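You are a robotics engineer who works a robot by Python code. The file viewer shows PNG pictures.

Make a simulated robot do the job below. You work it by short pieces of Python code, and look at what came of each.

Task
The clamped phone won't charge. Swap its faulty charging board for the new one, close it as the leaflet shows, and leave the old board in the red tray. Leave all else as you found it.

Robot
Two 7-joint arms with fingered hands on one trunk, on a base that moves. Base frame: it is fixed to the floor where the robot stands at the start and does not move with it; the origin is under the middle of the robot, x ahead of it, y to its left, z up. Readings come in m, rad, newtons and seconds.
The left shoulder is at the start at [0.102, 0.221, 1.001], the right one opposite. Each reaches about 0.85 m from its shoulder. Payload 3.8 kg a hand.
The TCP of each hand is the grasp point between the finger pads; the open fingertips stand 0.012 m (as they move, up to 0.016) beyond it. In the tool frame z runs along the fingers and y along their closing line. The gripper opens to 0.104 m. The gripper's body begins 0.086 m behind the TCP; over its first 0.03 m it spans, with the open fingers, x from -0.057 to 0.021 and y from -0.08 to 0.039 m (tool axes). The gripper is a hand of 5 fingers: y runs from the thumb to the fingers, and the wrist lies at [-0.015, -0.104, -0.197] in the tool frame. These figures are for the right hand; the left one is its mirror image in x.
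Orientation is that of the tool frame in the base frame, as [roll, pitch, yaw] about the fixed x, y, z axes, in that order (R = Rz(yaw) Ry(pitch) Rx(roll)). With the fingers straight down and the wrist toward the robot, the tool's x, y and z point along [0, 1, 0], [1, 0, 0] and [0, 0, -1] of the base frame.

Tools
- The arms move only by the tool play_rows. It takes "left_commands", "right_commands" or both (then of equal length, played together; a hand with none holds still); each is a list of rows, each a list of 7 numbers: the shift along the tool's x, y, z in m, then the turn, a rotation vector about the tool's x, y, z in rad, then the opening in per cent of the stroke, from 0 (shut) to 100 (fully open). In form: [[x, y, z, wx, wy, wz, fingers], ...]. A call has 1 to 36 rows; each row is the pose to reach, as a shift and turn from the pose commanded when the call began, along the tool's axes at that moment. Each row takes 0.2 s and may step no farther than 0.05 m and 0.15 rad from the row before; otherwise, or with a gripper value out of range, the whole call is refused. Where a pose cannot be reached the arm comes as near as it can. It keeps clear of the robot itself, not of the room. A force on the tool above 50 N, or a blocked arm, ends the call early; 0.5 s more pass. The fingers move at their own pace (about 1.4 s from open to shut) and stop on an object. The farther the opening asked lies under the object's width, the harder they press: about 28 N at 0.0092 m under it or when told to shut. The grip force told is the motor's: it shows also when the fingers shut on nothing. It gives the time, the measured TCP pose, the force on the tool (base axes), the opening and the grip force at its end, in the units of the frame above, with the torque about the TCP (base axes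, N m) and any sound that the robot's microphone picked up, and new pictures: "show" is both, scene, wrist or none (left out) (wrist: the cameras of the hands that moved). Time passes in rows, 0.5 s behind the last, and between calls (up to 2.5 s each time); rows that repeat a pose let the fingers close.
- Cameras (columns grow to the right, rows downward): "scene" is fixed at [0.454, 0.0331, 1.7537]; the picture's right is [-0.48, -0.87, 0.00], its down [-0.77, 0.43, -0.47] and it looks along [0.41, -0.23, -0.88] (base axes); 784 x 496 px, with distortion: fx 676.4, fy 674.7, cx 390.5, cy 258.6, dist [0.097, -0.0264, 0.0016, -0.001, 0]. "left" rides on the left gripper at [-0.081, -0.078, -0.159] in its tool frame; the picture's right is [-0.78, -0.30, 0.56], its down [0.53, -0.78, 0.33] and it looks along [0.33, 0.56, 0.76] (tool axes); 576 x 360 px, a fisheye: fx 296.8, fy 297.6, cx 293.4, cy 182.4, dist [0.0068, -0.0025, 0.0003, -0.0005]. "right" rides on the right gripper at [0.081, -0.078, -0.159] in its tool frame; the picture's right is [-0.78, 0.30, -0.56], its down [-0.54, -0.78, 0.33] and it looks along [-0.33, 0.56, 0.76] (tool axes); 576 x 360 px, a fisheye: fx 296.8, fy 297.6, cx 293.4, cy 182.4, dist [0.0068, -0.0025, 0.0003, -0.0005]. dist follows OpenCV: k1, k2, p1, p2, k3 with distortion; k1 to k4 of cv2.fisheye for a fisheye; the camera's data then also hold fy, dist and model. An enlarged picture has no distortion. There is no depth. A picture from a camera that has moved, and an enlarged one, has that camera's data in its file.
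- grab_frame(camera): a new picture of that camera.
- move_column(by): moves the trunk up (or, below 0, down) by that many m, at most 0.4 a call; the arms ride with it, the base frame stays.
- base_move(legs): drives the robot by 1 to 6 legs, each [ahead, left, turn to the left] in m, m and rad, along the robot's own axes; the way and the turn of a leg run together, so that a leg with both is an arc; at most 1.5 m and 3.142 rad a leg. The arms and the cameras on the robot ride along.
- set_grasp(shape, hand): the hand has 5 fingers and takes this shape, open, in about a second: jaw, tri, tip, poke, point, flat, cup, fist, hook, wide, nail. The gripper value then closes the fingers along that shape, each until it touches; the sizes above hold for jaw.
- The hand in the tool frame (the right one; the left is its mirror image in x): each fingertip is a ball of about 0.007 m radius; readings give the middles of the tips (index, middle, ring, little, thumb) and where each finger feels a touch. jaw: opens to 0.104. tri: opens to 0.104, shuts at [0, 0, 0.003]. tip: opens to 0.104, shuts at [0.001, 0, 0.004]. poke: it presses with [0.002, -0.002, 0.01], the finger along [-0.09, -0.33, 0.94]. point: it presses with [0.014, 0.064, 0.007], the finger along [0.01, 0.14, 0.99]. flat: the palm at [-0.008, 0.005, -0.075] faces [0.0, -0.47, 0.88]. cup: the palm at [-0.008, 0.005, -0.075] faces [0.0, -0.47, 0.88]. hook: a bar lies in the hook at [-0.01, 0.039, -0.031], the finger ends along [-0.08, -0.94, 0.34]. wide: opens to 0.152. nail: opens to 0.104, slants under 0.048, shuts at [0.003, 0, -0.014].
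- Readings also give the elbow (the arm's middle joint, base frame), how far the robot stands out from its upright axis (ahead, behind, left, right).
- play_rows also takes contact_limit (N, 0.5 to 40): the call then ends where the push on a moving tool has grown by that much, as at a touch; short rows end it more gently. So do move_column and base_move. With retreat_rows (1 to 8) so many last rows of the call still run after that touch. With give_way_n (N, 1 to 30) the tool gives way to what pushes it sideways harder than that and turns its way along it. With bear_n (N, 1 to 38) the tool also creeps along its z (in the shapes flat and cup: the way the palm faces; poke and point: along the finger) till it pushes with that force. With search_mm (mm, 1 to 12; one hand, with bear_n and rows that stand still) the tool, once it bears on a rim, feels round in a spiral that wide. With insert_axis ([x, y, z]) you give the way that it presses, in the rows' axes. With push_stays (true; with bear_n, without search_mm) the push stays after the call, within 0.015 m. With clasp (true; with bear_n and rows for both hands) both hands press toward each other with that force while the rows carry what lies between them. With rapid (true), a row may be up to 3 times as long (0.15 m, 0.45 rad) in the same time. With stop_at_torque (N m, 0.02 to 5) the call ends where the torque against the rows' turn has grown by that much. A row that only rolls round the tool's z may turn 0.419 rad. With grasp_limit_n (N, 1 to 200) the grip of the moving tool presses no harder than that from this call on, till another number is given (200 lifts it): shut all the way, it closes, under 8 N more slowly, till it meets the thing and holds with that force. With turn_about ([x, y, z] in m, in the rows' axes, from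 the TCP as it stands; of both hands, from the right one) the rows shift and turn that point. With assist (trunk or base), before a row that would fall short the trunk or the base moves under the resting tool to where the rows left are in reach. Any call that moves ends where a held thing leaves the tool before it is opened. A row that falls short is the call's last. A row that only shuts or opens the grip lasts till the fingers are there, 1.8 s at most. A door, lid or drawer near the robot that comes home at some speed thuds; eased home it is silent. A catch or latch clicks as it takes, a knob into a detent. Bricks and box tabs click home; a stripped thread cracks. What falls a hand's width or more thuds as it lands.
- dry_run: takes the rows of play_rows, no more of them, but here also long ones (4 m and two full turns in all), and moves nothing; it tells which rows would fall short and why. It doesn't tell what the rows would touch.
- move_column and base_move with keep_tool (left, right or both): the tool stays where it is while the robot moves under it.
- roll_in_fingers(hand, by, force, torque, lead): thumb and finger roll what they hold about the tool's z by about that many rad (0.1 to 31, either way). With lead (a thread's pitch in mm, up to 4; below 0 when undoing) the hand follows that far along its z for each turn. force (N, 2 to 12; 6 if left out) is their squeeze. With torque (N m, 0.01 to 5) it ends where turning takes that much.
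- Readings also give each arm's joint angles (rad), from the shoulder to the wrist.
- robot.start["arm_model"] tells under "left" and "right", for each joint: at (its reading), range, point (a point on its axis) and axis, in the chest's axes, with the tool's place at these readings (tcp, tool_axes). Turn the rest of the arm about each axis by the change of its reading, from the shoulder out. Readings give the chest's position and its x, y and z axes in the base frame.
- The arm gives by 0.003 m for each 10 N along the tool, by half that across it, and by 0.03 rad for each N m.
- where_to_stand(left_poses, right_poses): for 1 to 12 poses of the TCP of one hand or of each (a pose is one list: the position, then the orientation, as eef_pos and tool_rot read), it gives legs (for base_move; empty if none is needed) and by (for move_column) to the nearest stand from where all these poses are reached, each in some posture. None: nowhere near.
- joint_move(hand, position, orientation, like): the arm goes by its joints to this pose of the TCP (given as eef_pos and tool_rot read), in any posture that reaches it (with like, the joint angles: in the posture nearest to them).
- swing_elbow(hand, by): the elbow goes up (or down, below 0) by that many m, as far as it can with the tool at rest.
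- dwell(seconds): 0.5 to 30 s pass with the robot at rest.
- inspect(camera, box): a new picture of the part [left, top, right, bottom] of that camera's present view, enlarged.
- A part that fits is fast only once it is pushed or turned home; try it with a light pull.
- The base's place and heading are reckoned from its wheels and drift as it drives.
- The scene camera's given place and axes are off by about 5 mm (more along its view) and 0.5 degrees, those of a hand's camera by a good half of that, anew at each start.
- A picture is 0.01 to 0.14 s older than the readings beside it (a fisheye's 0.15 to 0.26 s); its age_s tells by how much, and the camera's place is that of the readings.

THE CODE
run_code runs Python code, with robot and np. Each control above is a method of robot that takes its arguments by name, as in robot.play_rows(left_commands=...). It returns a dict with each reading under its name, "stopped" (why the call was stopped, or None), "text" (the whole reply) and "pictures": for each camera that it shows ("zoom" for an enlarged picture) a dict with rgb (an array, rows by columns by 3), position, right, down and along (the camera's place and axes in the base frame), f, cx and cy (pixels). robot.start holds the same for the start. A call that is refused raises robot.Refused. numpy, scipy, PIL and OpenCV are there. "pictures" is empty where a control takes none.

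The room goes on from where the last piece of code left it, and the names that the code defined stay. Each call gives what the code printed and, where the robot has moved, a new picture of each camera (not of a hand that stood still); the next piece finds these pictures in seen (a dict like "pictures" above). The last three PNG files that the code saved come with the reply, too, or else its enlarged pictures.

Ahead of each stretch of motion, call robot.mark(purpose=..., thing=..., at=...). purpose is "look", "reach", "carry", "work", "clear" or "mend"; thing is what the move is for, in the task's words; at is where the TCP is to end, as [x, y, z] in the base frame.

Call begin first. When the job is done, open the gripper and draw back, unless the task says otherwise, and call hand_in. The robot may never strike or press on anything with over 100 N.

Request:
begin()

```text
The code runs in /workdir/runs/start0.
clock: 0.0
left_eef_pos: [0.5426, 0.182, 1.0031]
left_tool_rot: [-3.142, -0.001, 1.569]
left_wrist_force: [0.3, -0.4, -0.1]
left_moment: [-0.01, 0.01, 0.01]
left_grip_width: 0.1036
left_gripper_force: 0.1
left_shape: jaw
left_fingertips: [[-0.0052, 0.0588, 0.003], [0.011, 0.0593, 0.0039], [0.0274, 0.0603, 0.0002], [0.0435, 0.0567, -0.0193], [0.0004, -0.0588, 0.0024]]
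left_joint angles: [1.632, 0.714, -0.607, 1.976, 1.026, -2.011, 0.808]
left_elbow: [0.3323, 0.3999, 0.9614]
right_eef_pos: [0.5263, -0.2794, 0.9457]
right_tool_rot: [-3.141, -0.001, 1.57]
right_wrist_force: [0.0, 0.3, 0.8]
right_moment: [0.02, -0.01, 0.0]
right_grip_width: 0.1036
right_gripper_force: 0.0
right_shape: jaw
right_fingertips: [[0.006, 0.0578, 0.0032], [-0.0113, 0.0584, 0.0036], [-0.0277, 0.0583, 0.0002], [-0.0432, 0.0567, -0.019], [0.0003, -0.0593, 0.0025]]
right_joint angles: [1.199, 0.956, -0.257, 2.114, 1.051, -1.876, 0.611]
right_elbow: [0.2542, -0.4557, 0.9102]
trunk travel left (down, up): [-0.1, 0.356]
robot x, y, heading: [0.0009, -0.0009, 0.001]
stands out: [0.619, 0.377, 0.478, 0.536]
chest position: [0.0642, -0.0004, 1.0137]
chest axes: [[0.9459, 0.0, -0.3246], [0.0, 1.0, 0.0], [0.3246, 0.0, 0.9459]]
at 0 s; pictures: scene, right, left
```

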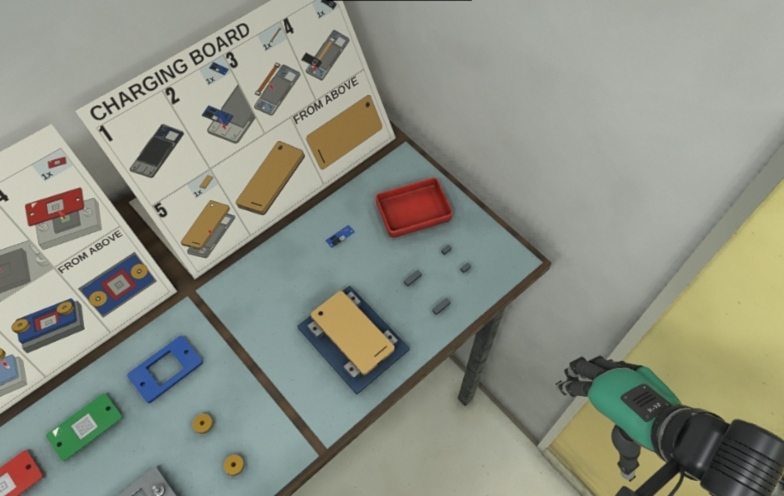

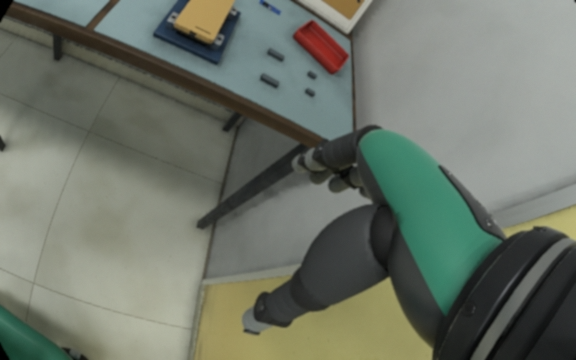

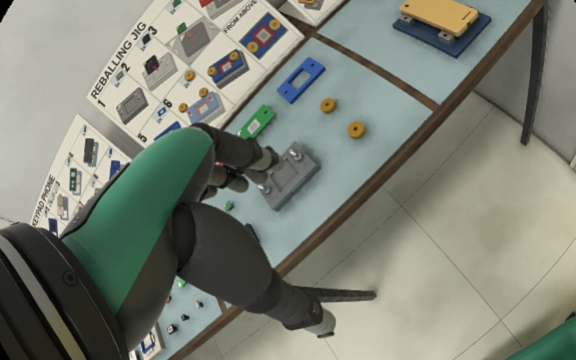

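```python
from PIL import Image
import cv2
print(robot.start.keys())
def save(p,name):
    Image.fromarray(p['rgb']).save(name)
for nm,box in [('a',[70,0,400,280]),('b',[280,270,430,400]),('c',[300,160,500,330])]:
    r=robot.inspect(camera='scene',box=box)
    p=r['pictures']['zoom']; print({k:v for k,v in p.items() if k!='rgb'},p['rgb'].shape)
    save(p,nm+'.png')
print({k:v for k,v in robot.start['pictures']['scene'].items() if k!='rgb'})
print(robot.start['arm_model'])
```

```text
dict_keys(['stopped', 'text', 'clock', 'left_eef_pos', 'left_tool_rot', 'left_wrist_force', 'left_moment', 'left_grip_width', 'left_gripper_force', 'left_shape', 'left_fingertips', 'left_joint angles', 'left_elbow', 'right_eef_pos', 'right_tool_rot', 'right_wrist_force', 'right_moment', 'right_grip_width', 'right_gripper_force', 'right_shape', 'right_fingertips', 'right_joint angles', 'right_elbow', 'trunk travel left (down, up)', 'robot x, y, heading', 'stands out', 'chest position', 'chest axes', 'pictures', 'arm_model'])
{'position': array([0.454 , 0.0331, 1.7537]), 'right': array([-0.4849, -0.8746,  0.    ]), 'down': array([-0.7711,  0.4275, -0.4719]), 'along': array([ 0.4127, -0.2288, -0.8817]), 'f': 1221.9, 'cx': 666.8, 'cy': 462.4, 'age_s': 0.043} (501, 784, 3)
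{'position': array([0.454 , 0.0331, 1.7537]), 'right': array([-0.4849, -0.8746,  0.    ]), 'down': array([-0.7711,  0.4275, -0.4719]), 'along': array([ 0.4127, -0.2288, -0.8817]), 'f': 2614.8, 'cx': 528.5, 'cy': -43.9, 'age_s': 0.043} (501, 784, 3)
{'position': array([0.454 , 0.0331, 1.7537]), 'right': array([-0.4849, -0.8746,  0.    ]), 'down': array([-0.7711,  0.4275, -0.4719]), 'along': array([ 0.4127, -0.2288, -0.8817]), 'f': 1992.1, 'cx': 363.9, 'cy': 290.6, 'age_s': 0.043} (501, 784, 3)
{'position': array([0.454 , 0.0331, 1.7537]), 'right': array([-0.4849, -0.8746,  0.    ]), 'down': array([-0.7711,  0.4275, -0.4719]), 'along': array([ 0.4127, -0.2288, -0.8817]), 'f': 676.4, 'cx': 390.5, 'cy': 258.6, 'fy': 674.7, 'dist': array([ 0.097 , -0.0264,  0.0016, -0.001 ,  0.    ]), 'model': 'radial', 'age_s': 0.043}
{'left': {'at': [1.63241, 0.71349, -0.6065, 1.97571, 1.02573, -2.0101, 0.80739], 'range': [[-1.15192, 2.96706], [-0.40143, 2.56563], [-2.56563, 2.56563], [0.03491, 2.51327], [-2.86234, 2.86234], [-2.00713, 2.00713], [-3.00197, 3.00197]], 'point': [[0.0396, 0.1521, 0.0002], [0.0396, 0.2211, 0.0002], [0.1057, 0.2785, 0.0043], [0.2695, 0.3995, 0.0388], [0.2935, 0.3436, 0.1293], [0.2931, 0.1978, 0.298], [0.3387, 0.1978, 0.2672]], 'axis': [[0.0, -1.0, 0.0], [-0.0619, 0.0, 0.9981], [-0.7546, -0.6545, -0.0468], [0.572, -0.6212, -0.5356], [0.0018, 0.654, -0.7565], [-0.4047, -0.6913, -0.5986], [-0.8284, 0.0, 0.5602]], 'slides': [False, False, False, False, False, False, False], 'tcp': [0.4559, 0.1828, 0.1453], 'tool_axes': [[0.0, 1.0, 0.0001], [0.9459, -0.0001, 0.3245], [0.3245, 0.0, -0.9459]]}, 'right': {'at': [1.19939, 0.95661, -0.25569, 2.11324, 1.05016, -1.87693, 0.61017], 'range': [[-1.15192, 2.96706], [-0.40143, 2.56563], [-2.56563, 2.56563], [0.03491, 2.51327], [-2.86234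, 2.86234], [-2.00713, 2.00713], [-3.00197, 3.00197]], 'point': [[0.0396, -0.1521, 0.0002], [0.0396, -0.2211, 0.0002], [0.0866, -0.2927, -0.0181], [0.2125, -0.4554, -0.0364], [0.2541, -0.4165, 0.0566], [0.2961, -0.2946, 0.2385], [0.3416, -0.2946, 0.2077]], 'axis': [[0.0, -1.0, 0.0], [-0.3625, 0.0, -0.932], [0.5371, -0.8173, -0.2089], [-0.6452, -0.5575, 0.5224], [0.1881, 0.5468, 0.8159], [0.3214, -0.8192, 0.4749], [0.8282, 0.0001, -0.5604]], 'slides': [False, False, False, False, False, False, False], 'tcp': [0.4588, -0.2796, 0.0858], 'tool_axes': [[-0.0004, 1.0, -0.0004], [0.946, 0.0005, 0.3241], [0.3241, -0.0003, -0.946]]}}
at 0 s; pictures: a.png, b.png, c.png
```

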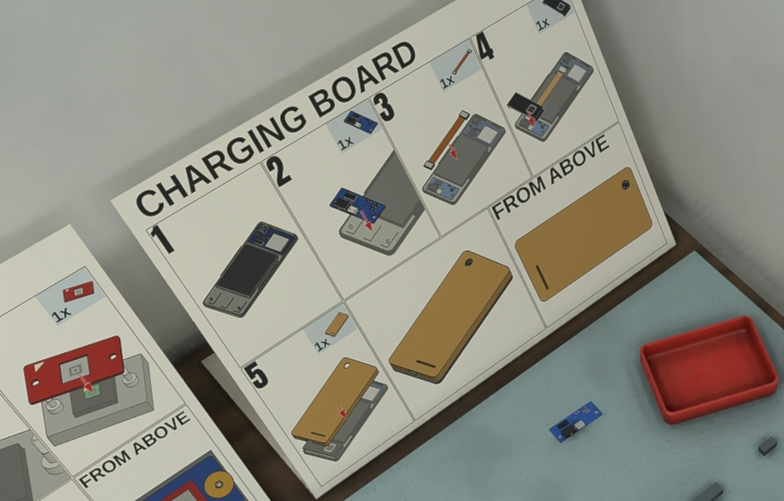

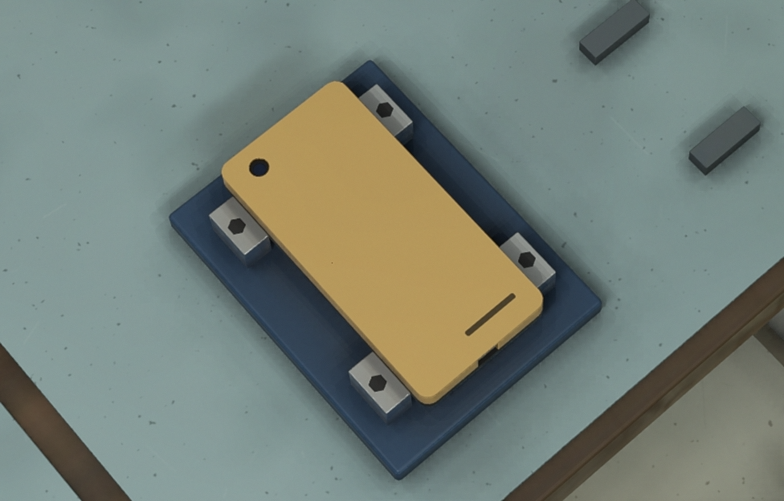

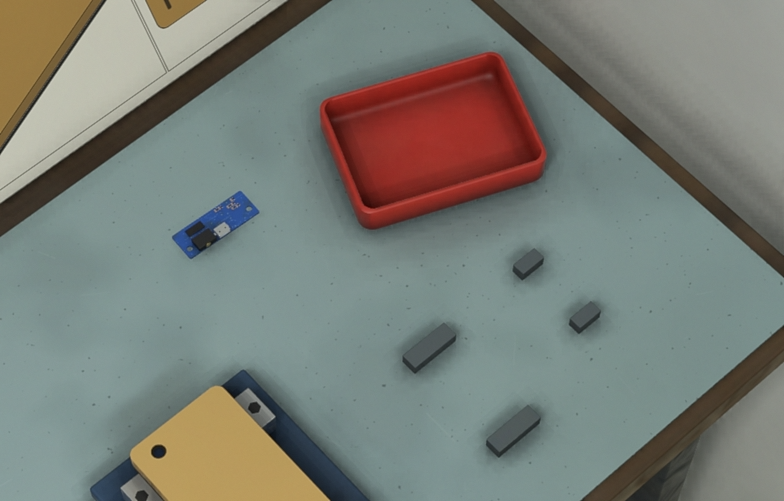

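```python
for nm,box in [('a',[100,100,210,200]),('b',[175,55,275,160]),('c',[235,20,320,130])]:
    r=robot.inspect(camera='scene',box=box)
    p=r['pictures']['zoom']
    save(p,nm+'.png')
```

```text
at 0 s; pictures: a.png, b.png, c.png
```

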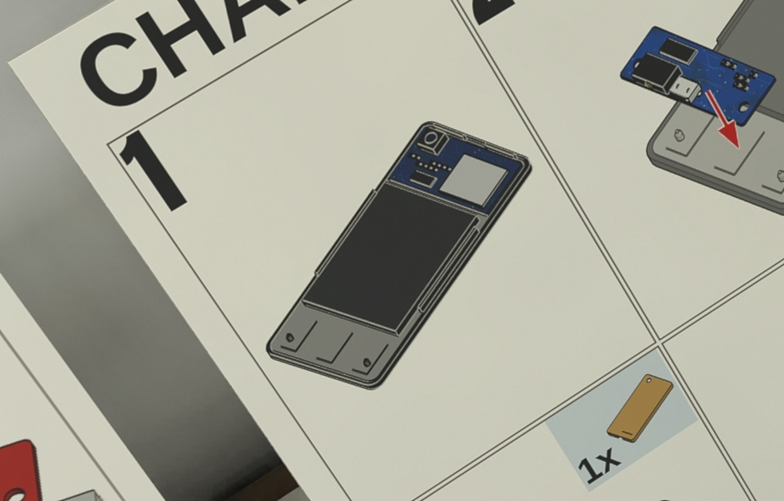

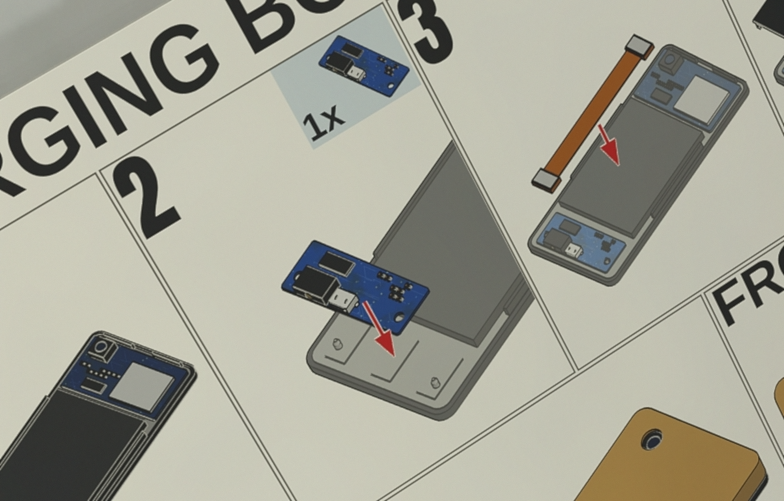

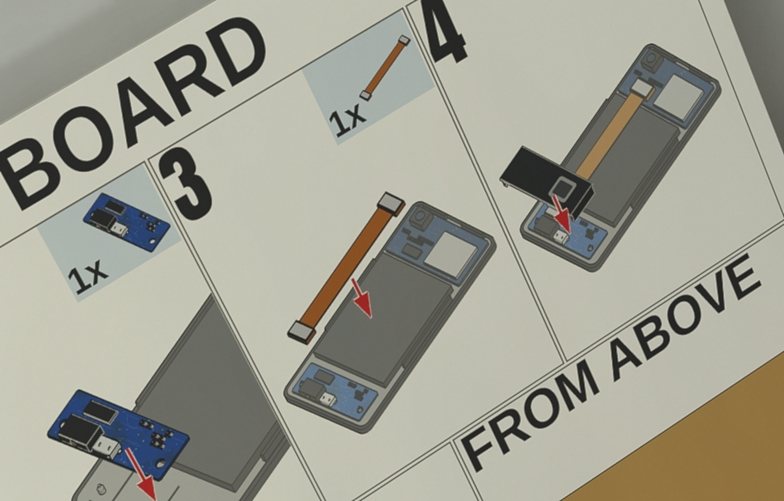

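```python
for nm,box in [('a',[275,0,370,90]),('b',[150,135,330,270]),('c',[305,212,375,260])]:
    r=robot.inspect(camera='scene',box=box)
    p=r['pictures']['zoom']
    save(p,nm+'.png')
```

```text
at 0 s; pictures: a.png, b.png, c.png
```

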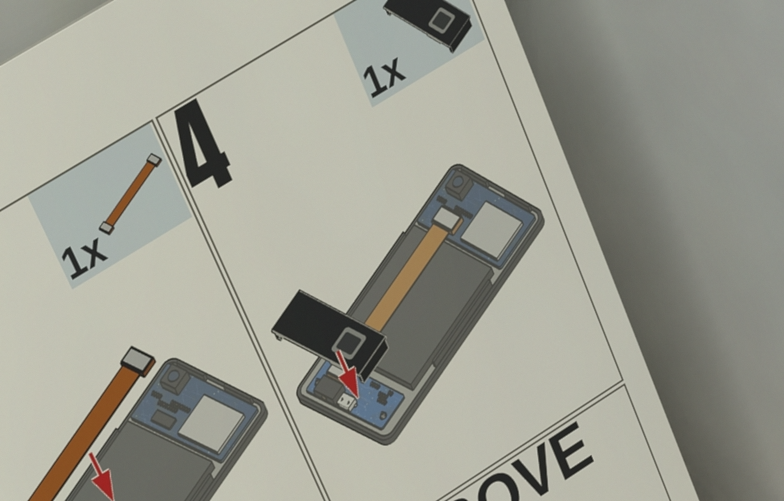

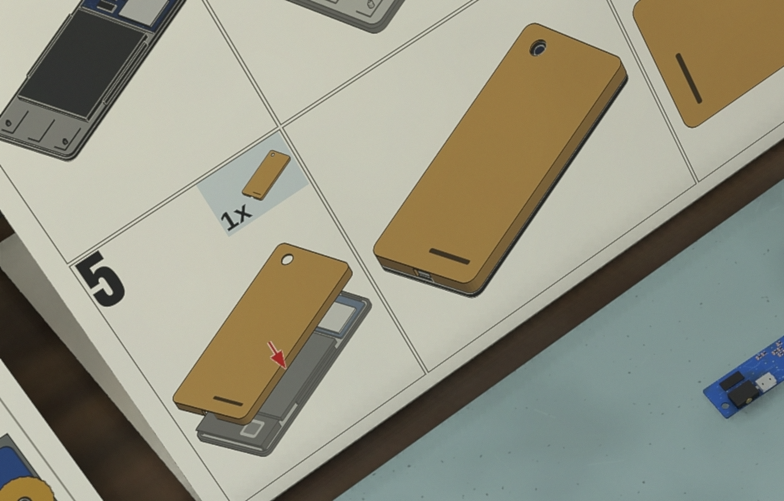

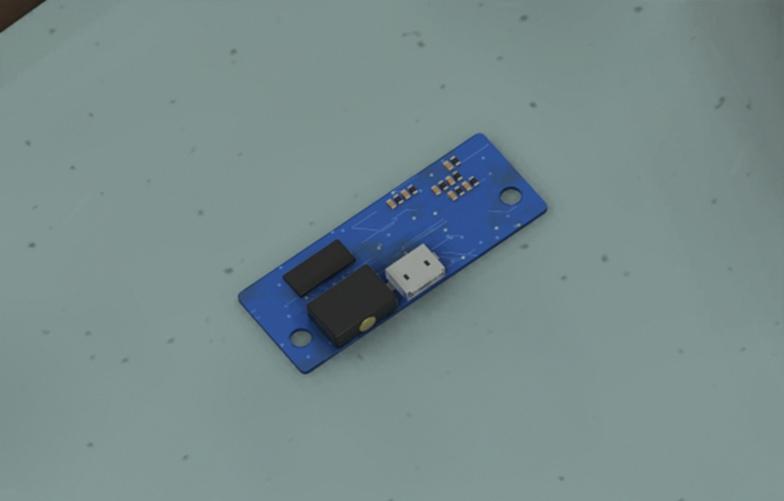

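```python
from scipy.spatial.transform import Rotation as Rot
np.set_printoptions(precision=4,suppress=True,linewidth=150)
def ray(p,u,v):
    f=p['f']; fy=p.get('fy',f)
    K=np.array([[f,0,p['cx']],[0,fy,p['cy']],[0,0,1.]])
    pt=np.array([[[u,v]]],float)
    if 'dist' in p and p.get('model')=='radial':
        x,y=cv2.undistortPoints(pt,K,np.array(p['dist']))[0,0]
    elif 'dist' in p:
        x,y=cv2.fisheye.undistortPoints(pt,K,np.array(p['dist']))[0,0]
    else:
        x,y=(u-p['cx'])/f,(v-p['cy'])/fy
    d=x*np.array(p['right'])+y*np.array(p['down'])+np.array(p['along'])
    return np.array(p['position']),d/np.linalg.norm(d)
def onz(p,u,v,z):
    o,d=ray(p,u,v); return o+d*(z-o[2])/d[2]
def tri(*obs):
    A=np.zeros((3,3));b=np.zeros(3);rs=[]
    for p,u,v in obs:
        o,d=ray(p,u,v);M=np.eye(3)-np.outer(d,d);A+=M;b+=M@o;rs.append((o,M))
    X=np.linalg.solve(A,b)
    return X,[round(float(np.linalg.norm(M@(X-o))),4) for o,M in rs]
def proj(p,X):
    X=np.atleast_2d(X)-np.array(p['position'])
    c=np.stack([X@np.array(p['right']),X@np.array(p['down']),X@np.array(p['along'])],1)
    f=p['f']; fy=p.get('fy',f)
    K=np.array([[f,0,p['cx']],[0,fy,p['cy']],[0,0,1.]])
    if 'dist' in p and p.get('model')=='radial':
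        return cv2.projectPoints(c,np.zeros(3),np.zeros(3),K,np.array(p['dist']))[0][:,0]
    if 'dist' in p:
        return cv2.fisheye.projectPoints(c[None],np.zeros(3),np.zeros(3),K,np.array(p['dist']))[0][0]
    return np.stack([f*c[:,0]/c[:,2]+p['cx'],fy*c[:,1]/c[:,2]+p['cy']],1)
def zoom(cam,box,nm=None):
    p=robot.inspect(camera=cam,box=[int(round(b)) for b in box])['pictures']['zoom']
    if nm: save(p,nm+'.png')
    return p
zs0=zoom('scene',[285,280,425,400],'a')
zr0=zoom('right',[140,0,260,75],'b')
zl0=zoom('left',[385,0,505,75],'c')
print(zs0['f'],zr0['f'],zl0['f'],zr0['rgb'].shape)
```

```text
2833.6 1057.6 826.4 (576, 576, 3)
at 0 s; pictures: a.png, b.png, c.png
```

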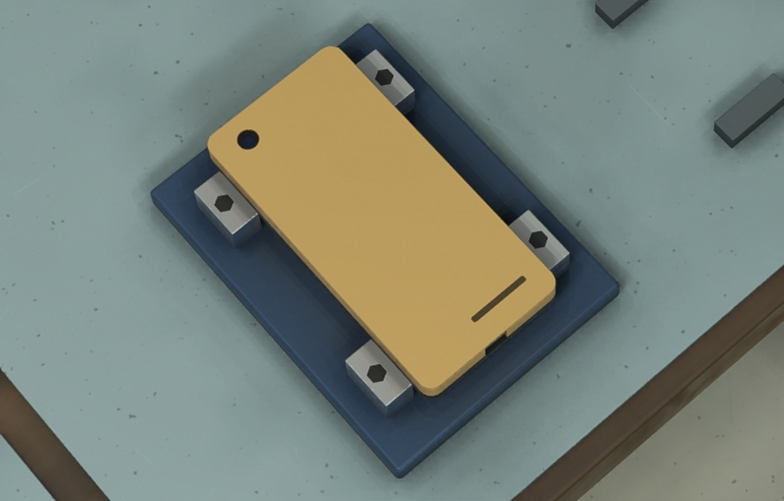

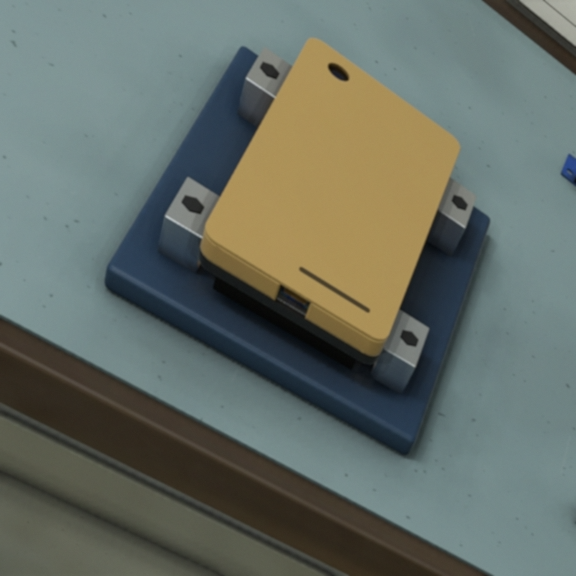

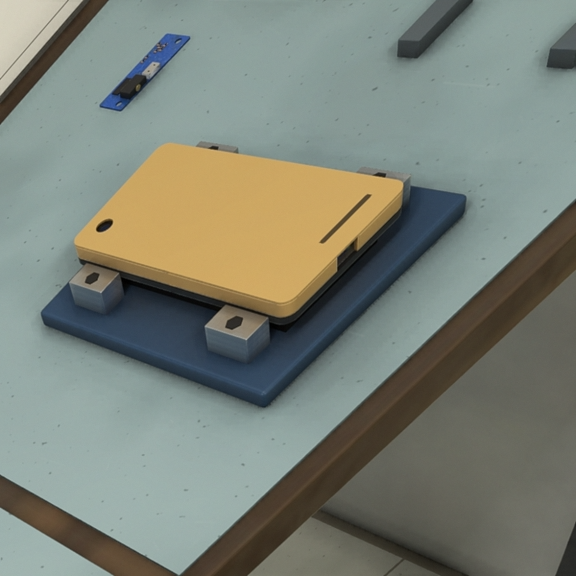

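```python
pts={'camhole':[(zs0,248,139.5),(zr0,338.5,72),(zl0,104.5,225.5)],
'hexFL':[(zs0,224,203),(zr0,269.5,70),(zl0,92,279)],
'hexNL':[(zs0,376.5,373.5),(zr0,192.5,204),(zl0,234.5,323.5)],
'hexNR':[(zs0,538,240),(zr0,409,338.5)],
'hexFR':[(zs0,384.5,77),(zr0,460,202.5)],
'slotL':[(zs0,473,320.5),(zr0,301,269),(zl0,322,242)],
'slotR':[(zs0,524,277.5),(zr0,368,310),(zl0,369.5,195)],
}
for k,v in pts.items(): print(k,*tri(*v))
zs1=zoom('scene',[300,160,500,330],'a')
zr1=zoom('right',[245,0,355,105],'b')
zl1=zoom('left',[385,0,505,75])
```

```text
camhole [ 0.8511 -0.0659  0.8482] [0.0045, 0.0014, 0.0056]
hexFL [ 0.8375 -0.0491  0.8393] [0.0044, 0.0013, 0.0054]
hexNL [ 0.7578 -0.0678  0.8389] [0.0043, 0.001, 0.005]
hexNR [ 0.7681 -0.1399  0.8435] [0.0004, 0.0004]
hexFR [ 0.8482 -0.1217  0.8425] [0.0012, 0.0012]
slotL [ 0.7559 -0.1039  0.848 ] [0.0045, 0.0011, 0.0053]
slotR [ 0.7607 -0.1258  0.8484] [0.0046, 0.0008, 0.0052]
at 0 s; pictures: a.png, b.png
```

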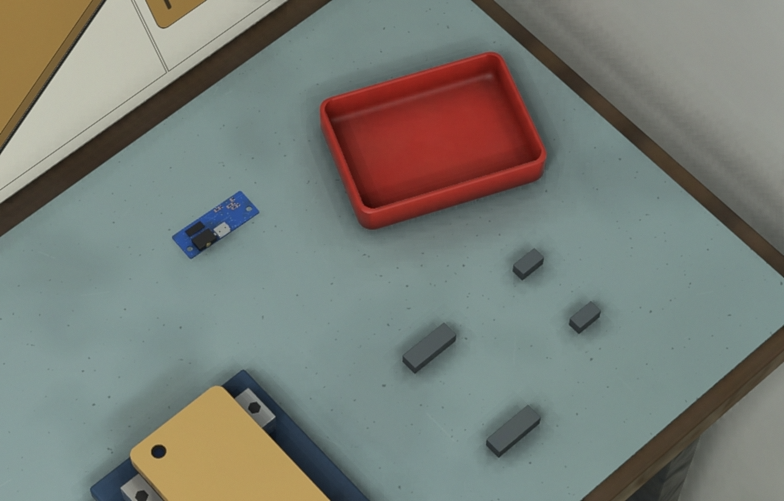

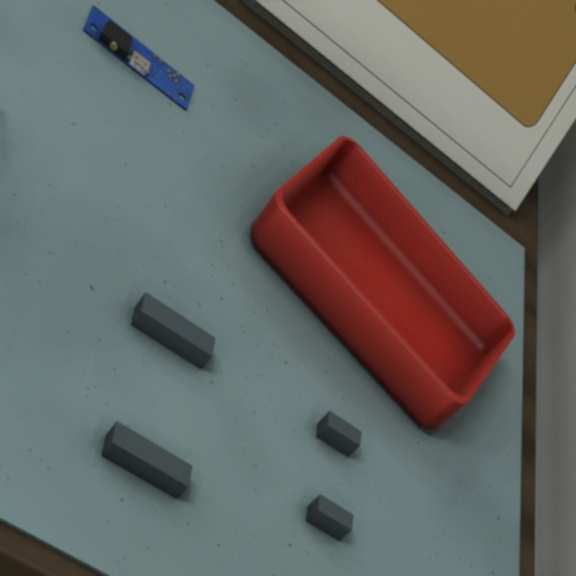

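```python
S=robot.start['pictures']['scene']; R0=robot.start['pictures']['right']; L0=robot.start['pictures']['left']
pts2={'bholeL':[(zs1,190,249),(zr1,94,27),(zl0,117,104)],
'bholeR':[(zs1,249,209),(zr1,182,96),(zl0,177.5,41.5)],
'longF_a':[(zs1,403,356),(zr1,146,293)],
'longF_b':[(zs1,456,335),(zr1,211,355)],
'shortF_a':[(zs1,513,266),(zr1,328,411)],
}
for k,v in pts2.items(): print(k,*tri(*v))
for nm,u,v,z in [('table corner near right',551,264,0.81),('table edge',325,455,0.81),('table edge2',283,495,0.81),('table far right',400,130,0.81),
  ('leg foot',466,402,0),('wall floor',455,360,0),('wall floor2',540,447,0),('wall floor3',575,490,0),('leaflet L',195,279,0.81),('leaflet R',397,138,0.81)]:
    print(nm,onz(S,u,v,z))
for nm,u,v,z in [('leg foot',200,223,0),('wall floor',235,135,0),('wall floor2',203,282,0),('wall floor3',192,358,0)]:
    print(nm,onz(R0,u,v,z))
for nm,u,v,z in [('leg foot',372,296,0),('leg2',526,143,0)]:
    print(nm,onz(L0,u,v,z))
for nm in ['right','left']:
    p=robot.start['pictures'][nm]; print({k:v for k,v in p.items() if k!='rgb'})
```

```text
bholeL [ 0.9632 -0.1348  0.8173] [0.0063, 0.0019, 0.0068]
bholeR [ 0.9698 -0.174   0.8175] [0.0064, 0.0019, 0.0065]
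longF_a [ 0.8432 -0.2044  0.8279] [0.0019, 0.0019]
longF_b [ 0.84   -0.2336  0.8287] [0.0025, 0.0025]
shortF_a [ 0.8611 -0.28    0.8283] [0.0031, 0.0031]
table corner near right [ 0.7653 -0.4273  0.81  ]
table edge [0.6738 0.0128 0.81  ]
table edge2 [0.655  0.0833 0.81  ]
table far right [ 1.1123 -0.351   0.81  ]
leg foot [ 0.8043 -0.3879  0.    ]
wall floor [ 0.9164 -0.4235  0.    ]
wall floor2 [ 0.6172 -0.4904  0.    ]
wall floor3 [ 0.4927 -0.5052  0.    ]
leaflet L [1.0109 0.0695 0.81  ]
leaflet R [ 1.0996 -0.3378  0.81  ]
leg foot [ 0.84   -0.3733  0.    ]
wall floor [ 1.2916 -0.3221  0.    ]
wall floor2 [ 0.6383 -0.4831  0.    ]
wall floor3 [ 0.3528 -0.5568  0.    ]
leg foot [0.6329 0.4675 0.    ]
leg2 [ 0.8251 -0.3889  0.    ]
{'position': array([ 0.4509, -0.1985,  1.1063]), 'right': array([ 0.2965, -0.7756,  0.5573]), 'down': array([-0.7768, -0.5353, -0.3318]), 'along': array([ 0.5557, -0.3345, -0.7611]), 'f': 296.8, 'cx': 293.4, 'cy': 182.4, 'fy': 297.6, 'dist': array([ 0.0068, -0.0025,  0.0003, -0.0005]), 'model': 'fisheye', 'age_s': 0.178}
{'position': array([0.4643, 0.1004, 1.1626]), 'right': array([-0.2964, -0.7752, -0.5579]), 'down': array([-0.776 ,  0.536 , -0.3325]), 'along': array([ 0.5568,  0.3343, -0.7604]), 'f': 296.8, 'cx': 293.4, 'cy': 182.4, 'fy': 297.6, 'dist': array([ 0.0068, -0.0025,  0.0003, -0.0005]), 'model': 'fisheye', 'age_s': 0.216}
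at 0 s; pictures: none, as the robot has not moved
```

```python
from scipy.optimize import least_squares
AM=robot.start['arm_model']
def fk(hand,q):
    m=AM[hand]; Rm=np.eye(3); t=np.zeros(3); pts=[]
    for i in range(7):
        a=np.array(m['axis'][i]); a=a/np.linalg.norm(a); p=np.array(m['point'][i])
        pts.append(Rm@p+t)
        Ri=Rot.from_rotvec(a*(q[i]-m['at'][i])).as_matrix()
        t=t+Rm@(p-Ri@p); Rm=Rm@Ri
    A=np.array(m['tool_axes']).T
    return Rm@np.array(m['tcp'])+t, Rm@A, np.array(pts)
Cp=np.array(robot.start['chest position']); Cr=np.array(robot.start['chest axes']).T
for h in ['left','right']:
    p,Rm,pts=fk(h,robot.start[h+'_joint angles']); print(Cr@p+Cp, (Cr@Rm).T, (Cr@pts.T).T+Cp)
TH=np.radians(13.0)
E1=np.array([np.cos(TH),np.sin(TH),0]);E2=np.array([-np.sin(TH),np.cos(TH),0]);EZ=np.array([0,0,1.])
def T2B(a,b,z): return a*E1+b*E2+z*EZ
def B2T(p): return np.array([p@E1,p@E2,p[2]])
ZT=0.817
for nm,u,v,z in [('longF',429,344,ZT+.01),('longN',513,427,ZT+.01),('shortF',528,261,ZT+.01),('shortN',585,314,ZT+.01),('tray1',323,102,ZT+.025),('tray2',497,54,ZT+.025),('tray3',545,158,ZT+.025),('tray4',366,213,ZT+.025),('board',216,225,ZT)]:
    print(nm,B2T(onz(zs1,u,v,z)))
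for nm,u,v in [('c1',204,143),('c2',332,41),('c3',561,280),('c4',431,392)]:
    print(nm,B2T(onz(zs0,u,v,0.848)))
```

```text
[0.5424 0.1826 1.0027] [[-0.0008  1.      0.0008]
 [ 1.0001  0.0008 -0.0015]
 [-0.0015  0.0007 -1.0001]] [[0.1017 0.1517 1.001 ]
 [0.1017 0.2207 1.001 ]
 [0.1655 0.2781 0.9834]
 [0.3316 0.3992 0.9628]
 [0.3837 0.3433 1.0406]
 [0.4382 0.1974 1.2002]
 [0.4713 0.1974 1.1562]]
[ 0.526  -0.2792  0.9454] [[-0.0023  1.      0.0005]
 [ 1.      0.0022 -0.0012]
 [-0.0012  0.0005 -1.    ]] [[ 0.1017 -0.1525  1.001 ]
 [ 0.1017 -0.2215  1.001 ]
 [ 0.1403 -0.2931  0.9684]
 [ 0.2535 -0.4557  0.9101]
 [ 0.323  -0.4166  0.9845]
 [ 0.4218 -0.2945  1.1427]
 [ 0.4548 -0.2944  1.0988]]
longF [ 0.7723 -0.4058  0.827 ]
longN [ 0.7091 -0.4055  0.827 ]
shortF [ 0.7732 -0.4786  0.827 ]
shortN [ 0.7304 -0.4786  0.827 ]
tray1 [ 0.9143 -0.458   0.842 ]
tray2 [ 0.8736 -0.5508  0.842 ]
tray3 [ 0.8073 -0.523   0.842 ]
tray4 [ 0.8463 -0.4284  0.842 ]
board [ 0.9061 -0.3727  0.817 ]
c1 [ 0.8201 -0.2462  0.848 ]
c2 [ 0.8204 -0.3045  0.848 ]
c3 [ 0.6997 -0.3045  0.848 ]
c4 [ 0.6994 -0.2459  0.848 ]
at 0 s; pictures: none, as the robot has not moved
```

```python
def Rdown(yaw_y):
    # tool z down, tool y pointing along the horizontal direction of angle yaw_y (base frame)
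    y=np.array([np.cos(yaw_y),np.sin(yaw_y),0]); z=np.array([0,0,-1.]); return np.stack([np.cross(y,z),y,z],1)
def ik(hand,p,Rm,Cp,Cr,q0,w=0.01):
    lo,hi=np.array(AM[hand]['range']).T
    pc=Cr.T@(p-Cp); Rc=Cr.T@Rm
    def res(q):
        pp,RR,_=fk(hand,q)
        return np.r_[(pp-pc)*10,Rot.from_matrix(RR@Rc.T).as_rotvec()*2,w*(q-q0)]
    s=least_squares(res,np.clip(q0,lo+1e-3,hi-1e-3),bounds=(lo,hi))
    pp,RR,pts=fk(hand,s.x)
    return s.x,np.linalg.norm(res(s.x)[:6]),(Cr@pts.T).T+Cp,np.minimum(s.x-lo,hi-s.x).min()
RL=Rdown(TH-np.pi/2); RR_=Rdown(TH)
tasks=[('left','cover',T2B(.76,-.275,.85),RL),('left','cover up',T2B(.76,-.275,.90),RL),('left','rest',T2B(.741,-.406,.83),RL),('left','rest up',T2B(.741,-.406,.88),RL),('left','park',T2B(.74,-.12,.92),RL),
('right','spk',T2B(.715,-.275,.85),RR_),('right','spk up',T2B(.715,-.275,.90),RR_),('right','new',T2B(.906,-.373,.825),RR_),('right','tray',T2B(.86,-.49,.83),RR_),('right','tray up',T2B(.86,-.49,.89),RR_),('right','spk rest',T2B(.89,-.28,.83),RR_)]
def evalstand(x,y,hd,dz=0):
    Rz=Rot.from_euler('z',hd).as_matrix(); cp=Rz@Cp+[x,y,dz]; cr=Rz@Cr
    print('stand',x,y,hd,dz,'T',B2T(np.array([x,y,0])))
    for h,nm,p,Rm in tasks:
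        q,e,pts,mg=ik(h,p,Rm,cp,cr,np.array(robot.start[h+'_joint angles']))
        print('  ',h,nm,'err %.3f mg %.2f'%(e,mg),np.round(q,2),'elbow',np.round(B2T(pts[3]),3))
evalstand(0.26,0.04,0.0)
evalstand(0.26,0.04,0.0,0.08)
def pose6(p,Rm): return list(map(float,p))+list(map(float,Rot.from_matrix(Rm).as_euler('xyz')))
w=robot.where_to_stand(left_poses=[pose6(p,Rm) for h,n,p,Rm in tasks if h=='left'],right_poses=[pose6(p,Rm) for h,n,p,Rm in tasks if h=='right'])
print(w)
```

```text
stand 0.26 0.04 0.0 0 T [ 0.2623 -0.0195  0.    ]
   left cover err 0.000 mg 0.46 [ 1.48  0.06 -0.9   1.46  1.15 -1.46 -0.22] elbow [0.678 0.106 0.898]
   left cover up err 0.000 mg 0.43 [ 1.57  0.02 -0.85  1.42  1.19 -1.54 -0.2 ] elbow [0.684 0.094 0.925]
   left rest err 0.000 mg 0.04 [ 1.6  -0.36 -0.94  0.87  1.05 -1.28 -0.32] elbow [ 0.634 -0.008  0.94 ]
   left rest up err 0.000 mg 0.01 [ 1.71 -0.39 -0.88  0.83  1.08 -1.35 -0.31] elbow [ 0.634 -0.015  0.969]
   left park err 0.000 mg 0.29 [ 1.41  0.41 -0.63  1.9   1.38 -1.72 -0.14] elbow [0.681 0.212 0.892]
   right spk err 0.000 mg 0.20 [ 1.07  0.79 -0.52  2.32  0.85 -1.75  0.72] elbow [ 0.427 -0.487  0.858]
   right spk up err 0.000 mg 0.13 [ 1.22  0.74 -0.5   2.27  0.95 -1.87  0.72] elbow [ 0.456 -0.483  0.879]
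   right new err 0.000 mg 0.58 [ 1.34  0.54 -0.61  1.43  0.78 -1.43  0.23] elbow [ 0.508 -0.443  0.884]
   right tray err 0.000 mg 0.59 [ 1.25  0.75 -0.45  1.42  0.93 -1.42  0.01] elbow [ 0.458 -0.486  0.888]
   right tray up err 0.000 mg 0.48 [ 1.39  0.73 -0.45  1.39  0.94 -1.53  0.01] elbow [ 0.476 -0.485  0.914]
   right spk rest err 0.000 mg 0.48 [ 1.34  0.45 -0.7   1.59  0.69 -1.52  0.45] elbow [ 0.522 -0.42   0.876]
stand 0.26 0.04 0.0 0.08 T [ 0.2623 -0.0195  0.    ]
   left cover err 0.000 mg 0.51 [ 1.35  0.11 -0.98  1.46  1.1  -1.33 -0.27] elbow [0.665 0.121 0.942]
   left cover up err 0.000 mg 0.48 [ 1.43  0.08 -0.93  1.47  1.13 -1.41 -0.24] elbow [0.673 0.113 0.964]
   left rest err 0.000 mg 0.06 [ 1.47 -0.34 -1.01  0.86  1.01 -1.16 -0.37] elbow [ 0.626 -0.002  0.983]
   left rest up err 0.000 mg 0.05 [ 1.55 -0.35 -0.97  0.88  1.04 -1.24 -0.33] elbow [ 0.632 -0.005  1.005]
   left park err 0.000 mg 0.45 [ 1.25  0.5  -0.72  1.97  1.3  -1.56 -0.21] elbow [0.657 0.242 0.937]
   right spk err 0.000 mg 0.19 [ 0.85  0.85 -0.58  2.32  0.69 -1.54  0.71] elbow [ 0.384 -0.49   0.916]
   right spk up err 0.000 mg 0.18 [ 0.98  0.82 -0.54  2.33  0.79 -1.68  0.71] elbow [ 0.41  -0.489  0.929]
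   right new err 0.000 mg 0.73 [ 1.2   0.55 -0.64  1.41  0.73 -1.27  0.23] elbow [ 0.489 -0.439  0.933]
   right tray err 0.000 mg 0.76 [ 1.1   0.75 -0.46  1.41  0.91 -1.25 -0.  ] elbow [ 0.439 -0.482  0.94 ]
   right tray up err 0.000 mg 0.63 [ 1.21  0.75 -0.45  1.43  0.93 -1.38  0.01] elbow [ 0.453 -0.485  0.96 ]
   right spk rest err 0.000 mg 0.64 [ 1.19  0.47 -0.74  1.58  0.61 -1.37  0.46] elbow [ 0.499 -0.419  0.922]
{'stopped': None, 'text': 'legs: [[0.3, -0.075, 0.0]]\nby: 0.0', 'legs': [[0.3, -0.075, 0.0]], 'by': 0.0, 'pictures': {}}
at 0 s; pictures: scene
```

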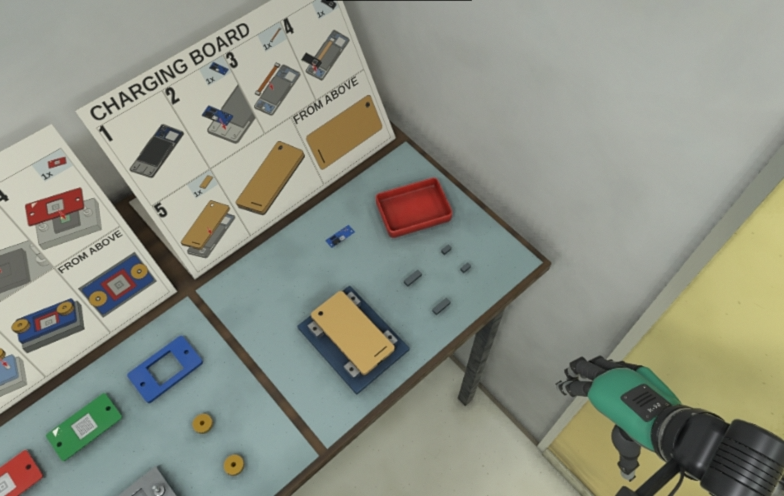

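```python
def evalT(a,b,hdeg,dz):
    p=T2B(a,b,0); evalstand(round(p[0],3),round(p[1],3),TH+np.radians(hdeg),dz)
evalT(0.30,0.03,-30,0.12)
evalT(0.30,0.01,-22,0.12)
evalT(0.29,0.0,-13,0.12)
```

```text
stand 0.286 0.097 -0.296705972839036 0.12 T [0.3005 0.0302 0.    ]
   left cover err 0.000 mg 0.76 [ 1.22  0.43 -0.97  1.74  1.   -1.24 -0.02] elbow [0.743 0.145 0.96 ]
   left cover up err 0.000 mg 0.66 [ 1.29  0.41 -0.92  1.77  1.04 -1.35  0.01] elbow [0.752 0.135 0.976]
   left rest err 0.000 mg 0.41 [ 1.36  0.01 -1.06  1.2   0.92 -1.12 -0.08] elbow [0.71  0.021 0.982]
   left rest up err 0.000 mg 0.41 [ 1.42  0.   -1.02  1.24  0.95 -1.22 -0.05] elbow [0.718 0.016 1.001]
   left park err 0.000 mg 0.24 [ 1.01  0.88 -0.63  2.27  1.25 -1.38  0.01] elbow [0.731 0.283 0.981]
   right spk err 0.000 mg 0.37 [ 0.93  0.64 -0.78  2.15  0.64 -1.42  0.5 ] elbow [ 0.335 -0.427  0.929]
   right spk up err 0.000 mg 0.34 [ 1.04  0.62 -0.74  2.17  0.73 -1.54  0.51] elbow [ 0.356 -0.434  0.945]
   right new err 0.000 mg 0.61 [ 1.31  0.21 -0.77  1.09  0.73 -1.13  0.02] elbow [ 0.476 -0.374  0.977]
   right tray err 0.000 mg 0.78 [ 1.3   0.37 -0.63  1.04  0.88 -1.14 -0.25] elbow [ 0.443 -0.412  0.983]
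   right tray up err 0.000 mg 0.75 [ 1.38  0.39 -0.61  1.09  0.89 -1.26 -0.2 ] elbow [ 0.448 -0.42   1.004]
   right spk rest err 0.000 mg 0.59 [ 1.24  0.19 -0.87  1.34  0.61 -1.22  0.28] elbow [ 0.471 -0.362  0.958]
stand 0.29 0.077 -0.15707963267948963 0.12 T [0.2999 0.0098 0.    ]
   left cover err 0.000 mg 0.69 [ 1.25  0.29 -1.02  1.66  1.01 -1.25 -0.1 ] elbow [0.72  0.142 0.96 ]
   left cover up err 0.000 mg 0.66 [ 1.32  0.27 -0.97  1.68  1.05 -1.35 -0.06] elbow [0.729 0.133 0.978]
   left rest err 0.000 mg 0.25 [ 1.37 -0.15 -1.09  1.09  0.94 -1.11 -0.17] elbow [0.685 0.018 0.988]
   left rest up err 0.000 mg 0.25 [ 1.44 -0.15 -1.05  1.13  0.96 -1.2  -0.13] elbow [0.694 0.014 1.008]
   left park err 0.000 mg 0.32 [ 1.1   0.72 -0.73  2.19  1.24 -1.43 -0.06] elbow [0.708 0.275 0.969]
   right spk err 0.000 mg 0.23 [ 0.81  0.8  -0.68  2.28  0.63 -1.43  0.61] elbow [ 0.35  -0.46   0.939]
   right spk up err 0.000 mg 0.20 [ 0.92  0.77 -0.64  2.31  0.73 -1.56  0.62] elbow [ 0.373 -0.465  0.951]
   right new err 0.000 mg 0.82 [ 1.19  0.42 -0.71  1.34  0.72 -1.19  0.15] elbow [ 0.479 -0.412  0.96 ]
   right tray err 0.000 mg 0.83 [ 1.14  0.6  -0.55  1.3   0.89 -1.18 -0.11] elbow [ 0.437 -0.449  0.966]
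   right tray up err 0.000 mg 0.71 [ 1.22  0.61 -0.53  1.35  0.91 -1.3  -0.08] elbow [ 0.446 -0.457  0.986]
   right spk rest err 0.000 mg 0.73 [ 1.16  0.37 -0.82  1.54  0.59 -1.28  0.39] elbow [ 0.483 -0.396  0.946]
stand 0.283 0.065 0.0 0.12 T [ 0.2904 -0.0003  0.    ]
   left cover err 0.000 mg 0.49 [ 1.3   0.09 -1.07  1.47  1.04 -1.24 -0.22] elbow [0.682 0.135 0.967]
   left cover up err 0.000 mg 0.47 [ 1.37  0.07 -1.02  1.5   1.07 -1.33 -0.18] elbow [0.692 0.128 0.986]
   left rest err 0.000 mg 0.00 [ 1.41 -0.4  -1.07  0.8   0.97 -1.07 -0.35] elbow [0.636 0.005 1.01 ]
   left rest up err 0.000 mg 0.01 [ 1.48 -0.39 -1.04  0.86  0.99 -1.16 -0.3 ] elbow [0.646 0.005 1.028]
   left park err 0.000 mg 0.48 [ 1.2   0.52 -0.83  2.03  1.22 -1.46 -0.16] elbow [0.676 0.265 0.964]
   right spk err 0.000 mg 0.13 [ 0.63  1.   -0.51  2.39  0.65 -1.38  0.73] elbow [ 0.36  -0.487  0.965]
   right spk up err 0.000 mg 0.10 [ 0.74  0.97 -0.45  2.42  0.77 -1.52  0.71] elbow [ 0.38  -0.488  0.971]
   right new err 0.000 mg 0.81 [ 1.07  0.63 -0.61  1.5   0.74 -1.2   0.22] elbow [ 0.483 -0.435  0.955]
   right tray err 0.000 mg 0.84 [ 0.95  0.82 -0.41  1.46  0.94 -1.16 -0.03] elbow [ 0.434 -0.471  0.967]
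   right tray up err 0.000 mg 0.71 [ 1.05  0.83 -0.39  1.5   0.97 -1.29 -0.01] elbow [ 0.444 -0.477  0.985]
   right spk rest err 0.000 mg 0.70 [ 1.06  0.56 -0.71  1.68  0.6  -1.3   0.46] elbow [ 0.491 -0.417  0.944]
at 0 s; pictures: none, as the robot has not moved
```

```python
REF={}
REF['phone']=zoom('scene',[295,280,415,400])
REF['board']=zoom('scene',[305,212,375,260])
REF['rests']=zoom('scene',[385,235,495,325])
REF['tray']=zoom('scene',[365,165,465,245])
REF['port_r']=zoom('right',[160,0,240,70],'a')
REF['port_l']=zoom('left',[395,0,495,65],'b')
def brief(r,hands=('left','right')):
    print('stopped:',r['stopped'],'t',r.get('clock'))
    for h in hands:
        print(h,'T',B2T(np.array(r[h+'_eef_pos'])),'B',r[h+'_eef_pos'],'rot',r[h+'_tool_rot'],'F',r[h+'_wrist_force'],'M',r[h+'_moment'],'w',r[h+'_grip_width'],'gf',r[h+'_gripper_force'],'elb',B2T(np.array(r[h+'_elbow'])))
robot.mark(purpose='reach',thing='the clamped phone',at=[0.80,-0.097,0.85])
r=robot.move_column(by=0.12); last=r
print(r['text'])
```

```text
clock: 2.0
left_eef_pos: [0.5439, 0.1815, 1.121]
left_tool_rot: [3.139, -0.003, 1.571]
left_wrist_force: [1.0, -0.6, -0.4]
left_moment: [0.01, 0.04, 0.02]
left_grip_width: 0.1036
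left_gripper_force: 0.0
left_shape: jaw
left_fingertips: [[-0.0052, 0.0588, 0.003], [0.011, 0.0593, 0.0039], [0.0274, 0.0603, 0.0002], [0.0435, 0.0567, -0.0193], [0.0004, -0.0588, 0.0024]]
left_joint angles: [1.361, 0.586, -0.552, 1.833, 0.822, -1.969, 0.656]
left_elbow: [0.2959, 0.3674, 1.0765]
right_eef_pos: [0.5274, -0.2808, 1.0641]
right_tool_rot: [-3.138, -0.003, 1.57]
right_wrist_force: [-0.7, 0.1, 0.5]
right_moment: [0.02, 0.0, 0.01]
right_grip_width: 0.1036
right_gripper_force: 0.0
right_shape: jaw
right_fingertips: [[0.006, 0.0578, 0.0032], [-0.0113, 0.0584, 0.0036], [-0.0277, 0.0583, 0.0002], [-0.0432, 0.0567, -0.019], [0.0003, -0.0593, 0.0025]]
right_joint angles: [1.047, 0.859, -0.337, 1.955, 0.925, -1.806, 0.524]
right_elbow: [0.2277, -0.4373, 1.0385]
trunk travel left (down, up): [-0.22, 0.236]
robot x, y, heading: [0.0009, -0.0009, 0.001]
stands out: [0.62, 0.377, 0.448, 0.516]
chest position: [0.0143, -0.0001, 1.1467]
chest axes: [[0.9889, 0.0, -0.1485], [0.0, 1.0, 0.0002], [0.1485, -0.0002, 0.9889]]
at 2 s; pictures: scene, right, left, a.png, b.png
```

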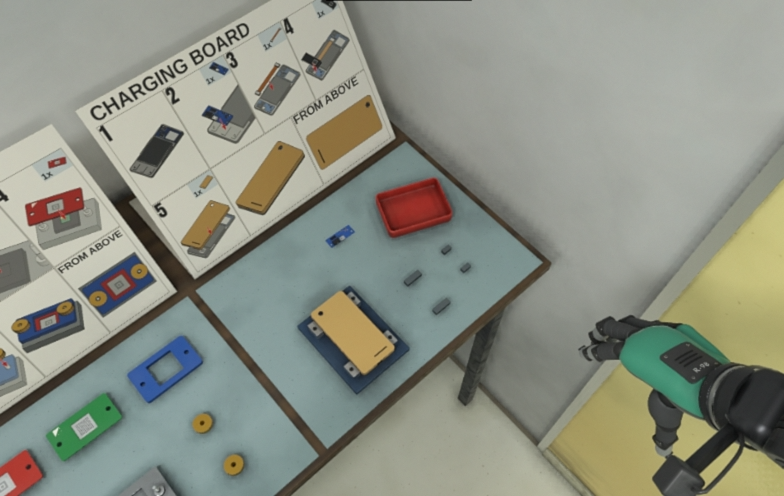

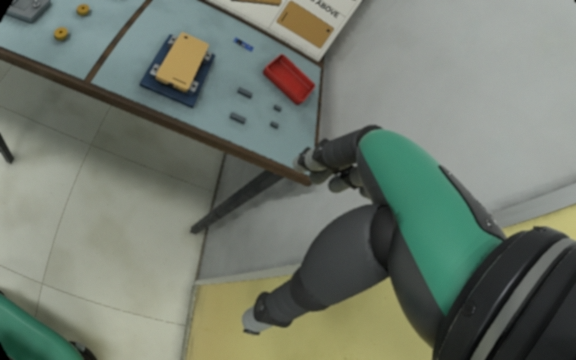

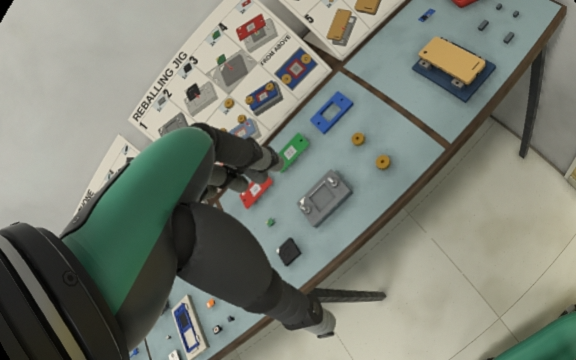

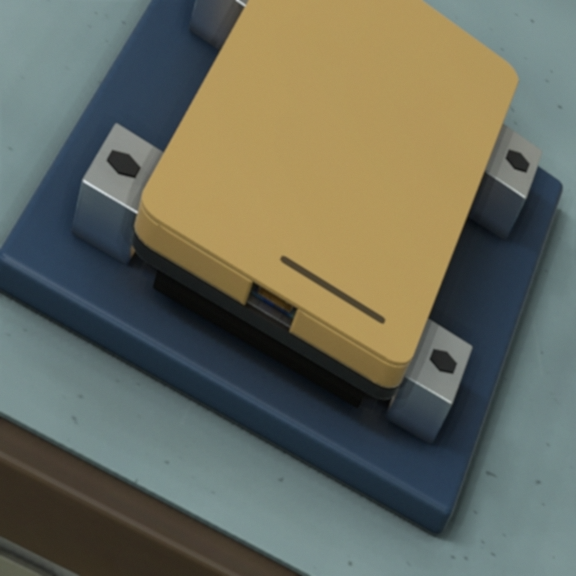

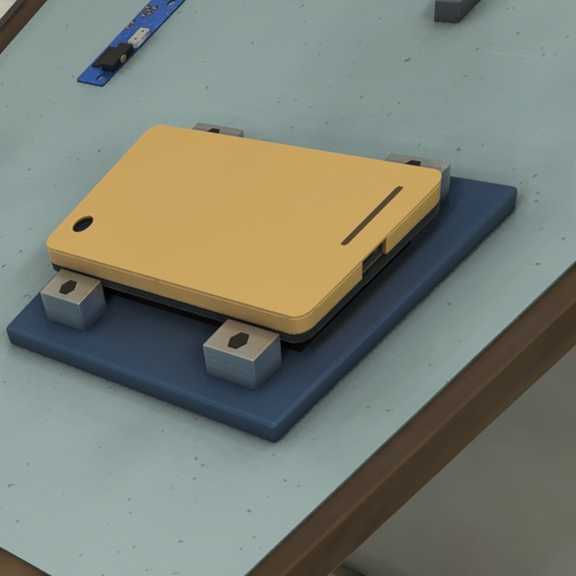

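```python
Cp=np.array(last['chest position']); Cr=np.array(last['chest axes']).T
def tcp(r,h): return np.array(r[h+'_eef_pos']), Rot.from_euler('xyz',r[h+'_tool_rot']).as_matrix()
VIEWS=[]  # dict(cam, pic, tcp pose, epoch)
def addview(cam,p,r,epoch):
    VIEWS.append(dict(cam=cam,p=p,tcp=None if cam=='scene' else tcp(r,cam),epoch=epoch,key=(cam,r['clock']) if cam!='scene' else ('scene',0)))
for p in [zr0,zr1,REF['port_r']]: addview('right',p,robot.start,0)
for p in [zl0,REF['port_l']]: addview('left',p,robot.start,0)
for box in [[135,25,225,115],[210,30,300,130]]: addview('right',zoom('right',box),last,0)
for box in [[405,25,500,110],[410,0,530,60]]: addview('left',zoom('left',box),last,0)
SC=[]
for box in [[195,255,315,355],[260,350,380,450],[280,270,400,370],[260,190,380,290],[350,140,470,240],[360,220,480,320],[360,290,480,390],[440,200,560,300]]:
    SC.append(zoom('scene',box))
evalT(0.35,0.0,-28,0.0)
evalT(0.36,-0.01,-25,0.0)
```

```text
stand 0.341 0.079 -0.26179938779914946 0.0 T [0.35   0.0003 0.    ]
   left cover err 0.000 mg 0.78 [ 1.05  0.43 -1.06  1.73  1.   -1.18 -0.01] elbow [0.746 0.151 0.981]
   left cover up err 0.000 mg 0.73 [ 1.11  0.41 -1.    1.77  1.05 -1.28  0.02] elbow [0.755 0.142 0.996]
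   left rest err 0.000 mg 0.39 [ 1.17 -0.01 -1.13  1.18  0.93 -1.07 -0.07] elbow [0.711 0.023 0.998]
   left rest up err 0.000 mg 0.39 [ 1.23 -0.01 -1.09  1.24  0.96 -1.16 -0.04] elbow [0.72  0.02  1.017]
   left park err 0.000 mg 0.24 [ 0.9   0.92 -0.78  2.28  1.24 -1.27  0.02] elbow [0.734 0.296 1.014]
   right spk err 0.000 mg 0.32 [ 0.71  0.73 -0.82  2.19  0.61 -1.36  0.56] elbow [ 0.334 -0.443  0.955]
   right spk up err 0.000 mg 0.28 [ 0.81  0.71 -0.77  2.23  0.71 -1.48  0.57] elbow [ 0.353 -0.45   0.968]
   right new err 0.000 mg 0.70 [ 1.07  0.3  -0.79  1.18  0.73 -1.11  0.08] elbow [ 0.474 -0.39   0.984]
   right tray err 0.000 mg 0.86 [ 1.04  0.46 -0.64  1.14  0.9  -1.11 -0.2 ] elbow [ 0.438 -0.426  0.99 ]
   right tray up err 0.000 mg 0.77 [ 1.12  0.48 -0.62  1.2   0.91 -1.23 -0.15] elbow [ 0.443 -0.435  1.009]
   right spk rest err 0.000 mg 0.67 [ 1.02  0.27 -0.9   1.41  0.61 -1.2   0.34] elbow [ 0.472 -0.377  0.969]
stand 0.353 0.071 -0.20943951023931953 0.0 T [ 0.3599 -0.0102  0.    ]
   left cover err 0.000 mg 0.77 [ 1.06  0.39 -1.09  1.75  1.   -1.18 -0.01] elbow [0.746 0.15  0.98 ]
   left cover up err 0.000 mg 0.72 [ 1.12  0.38 -1.03  1.78  1.04 -1.29  0.02] elbow [0.755 0.142 0.995]
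   left rest err 0.000 mg 0.35 [ 1.16 -0.05 -1.16  1.2   0.93 -1.08 -0.07] elbow [0.713 0.024 0.997]
   left rest up err 0.000 mg 0.35 [ 1.23 -0.05 -1.12  1.25  0.96 -1.17 -0.03] elbow [0.723 0.02  1.016]
   left park err 0.000 mg 0.23 [ 0.91  0.88 -0.8   2.28  1.24 -1.29  0.01] elbow [0.731 0.294 1.009]
   right spk err 0.000 mg 0.24 [ 0.65  0.8  -0.79  2.28  0.59 -1.37  0.63] elbow [ 0.344 -0.462  0.96 ]
   right spk up err 0.000 mg 0.20 [ 0.75  0.78 -0.73  2.32  0.7  -1.49  0.64] elbow [ 0.364 -0.468  0.972]
   right new err 0.000 mg 0.80 [ 1.    0.4  -0.78  1.33  0.72 -1.14  0.15] elbow [ 0.477 -0.413  0.975]
   right tray err 0.000 mg 0.88 [ 0.95  0.58 -0.61  1.3   0.9  -1.13 -0.12] elbow [ 0.434 -0.449  0.981]
   right tray up err 0.000 mg 0.75 [ 1.03  0.59 -0.59  1.36  0.92 -1.25 -0.08] elbow [ 0.442 -0.457  1.   ]
   right spk rest err 0.000 mg 0.76 [ 0.97  0.35 -0.89  1.53  0.59 -1.23  0.4 ] elbow [ 0.48  -0.398  0.963]
at 2 s; pictures: 036_zoom.png, 037_zoom.png, 038_zoom.png
```

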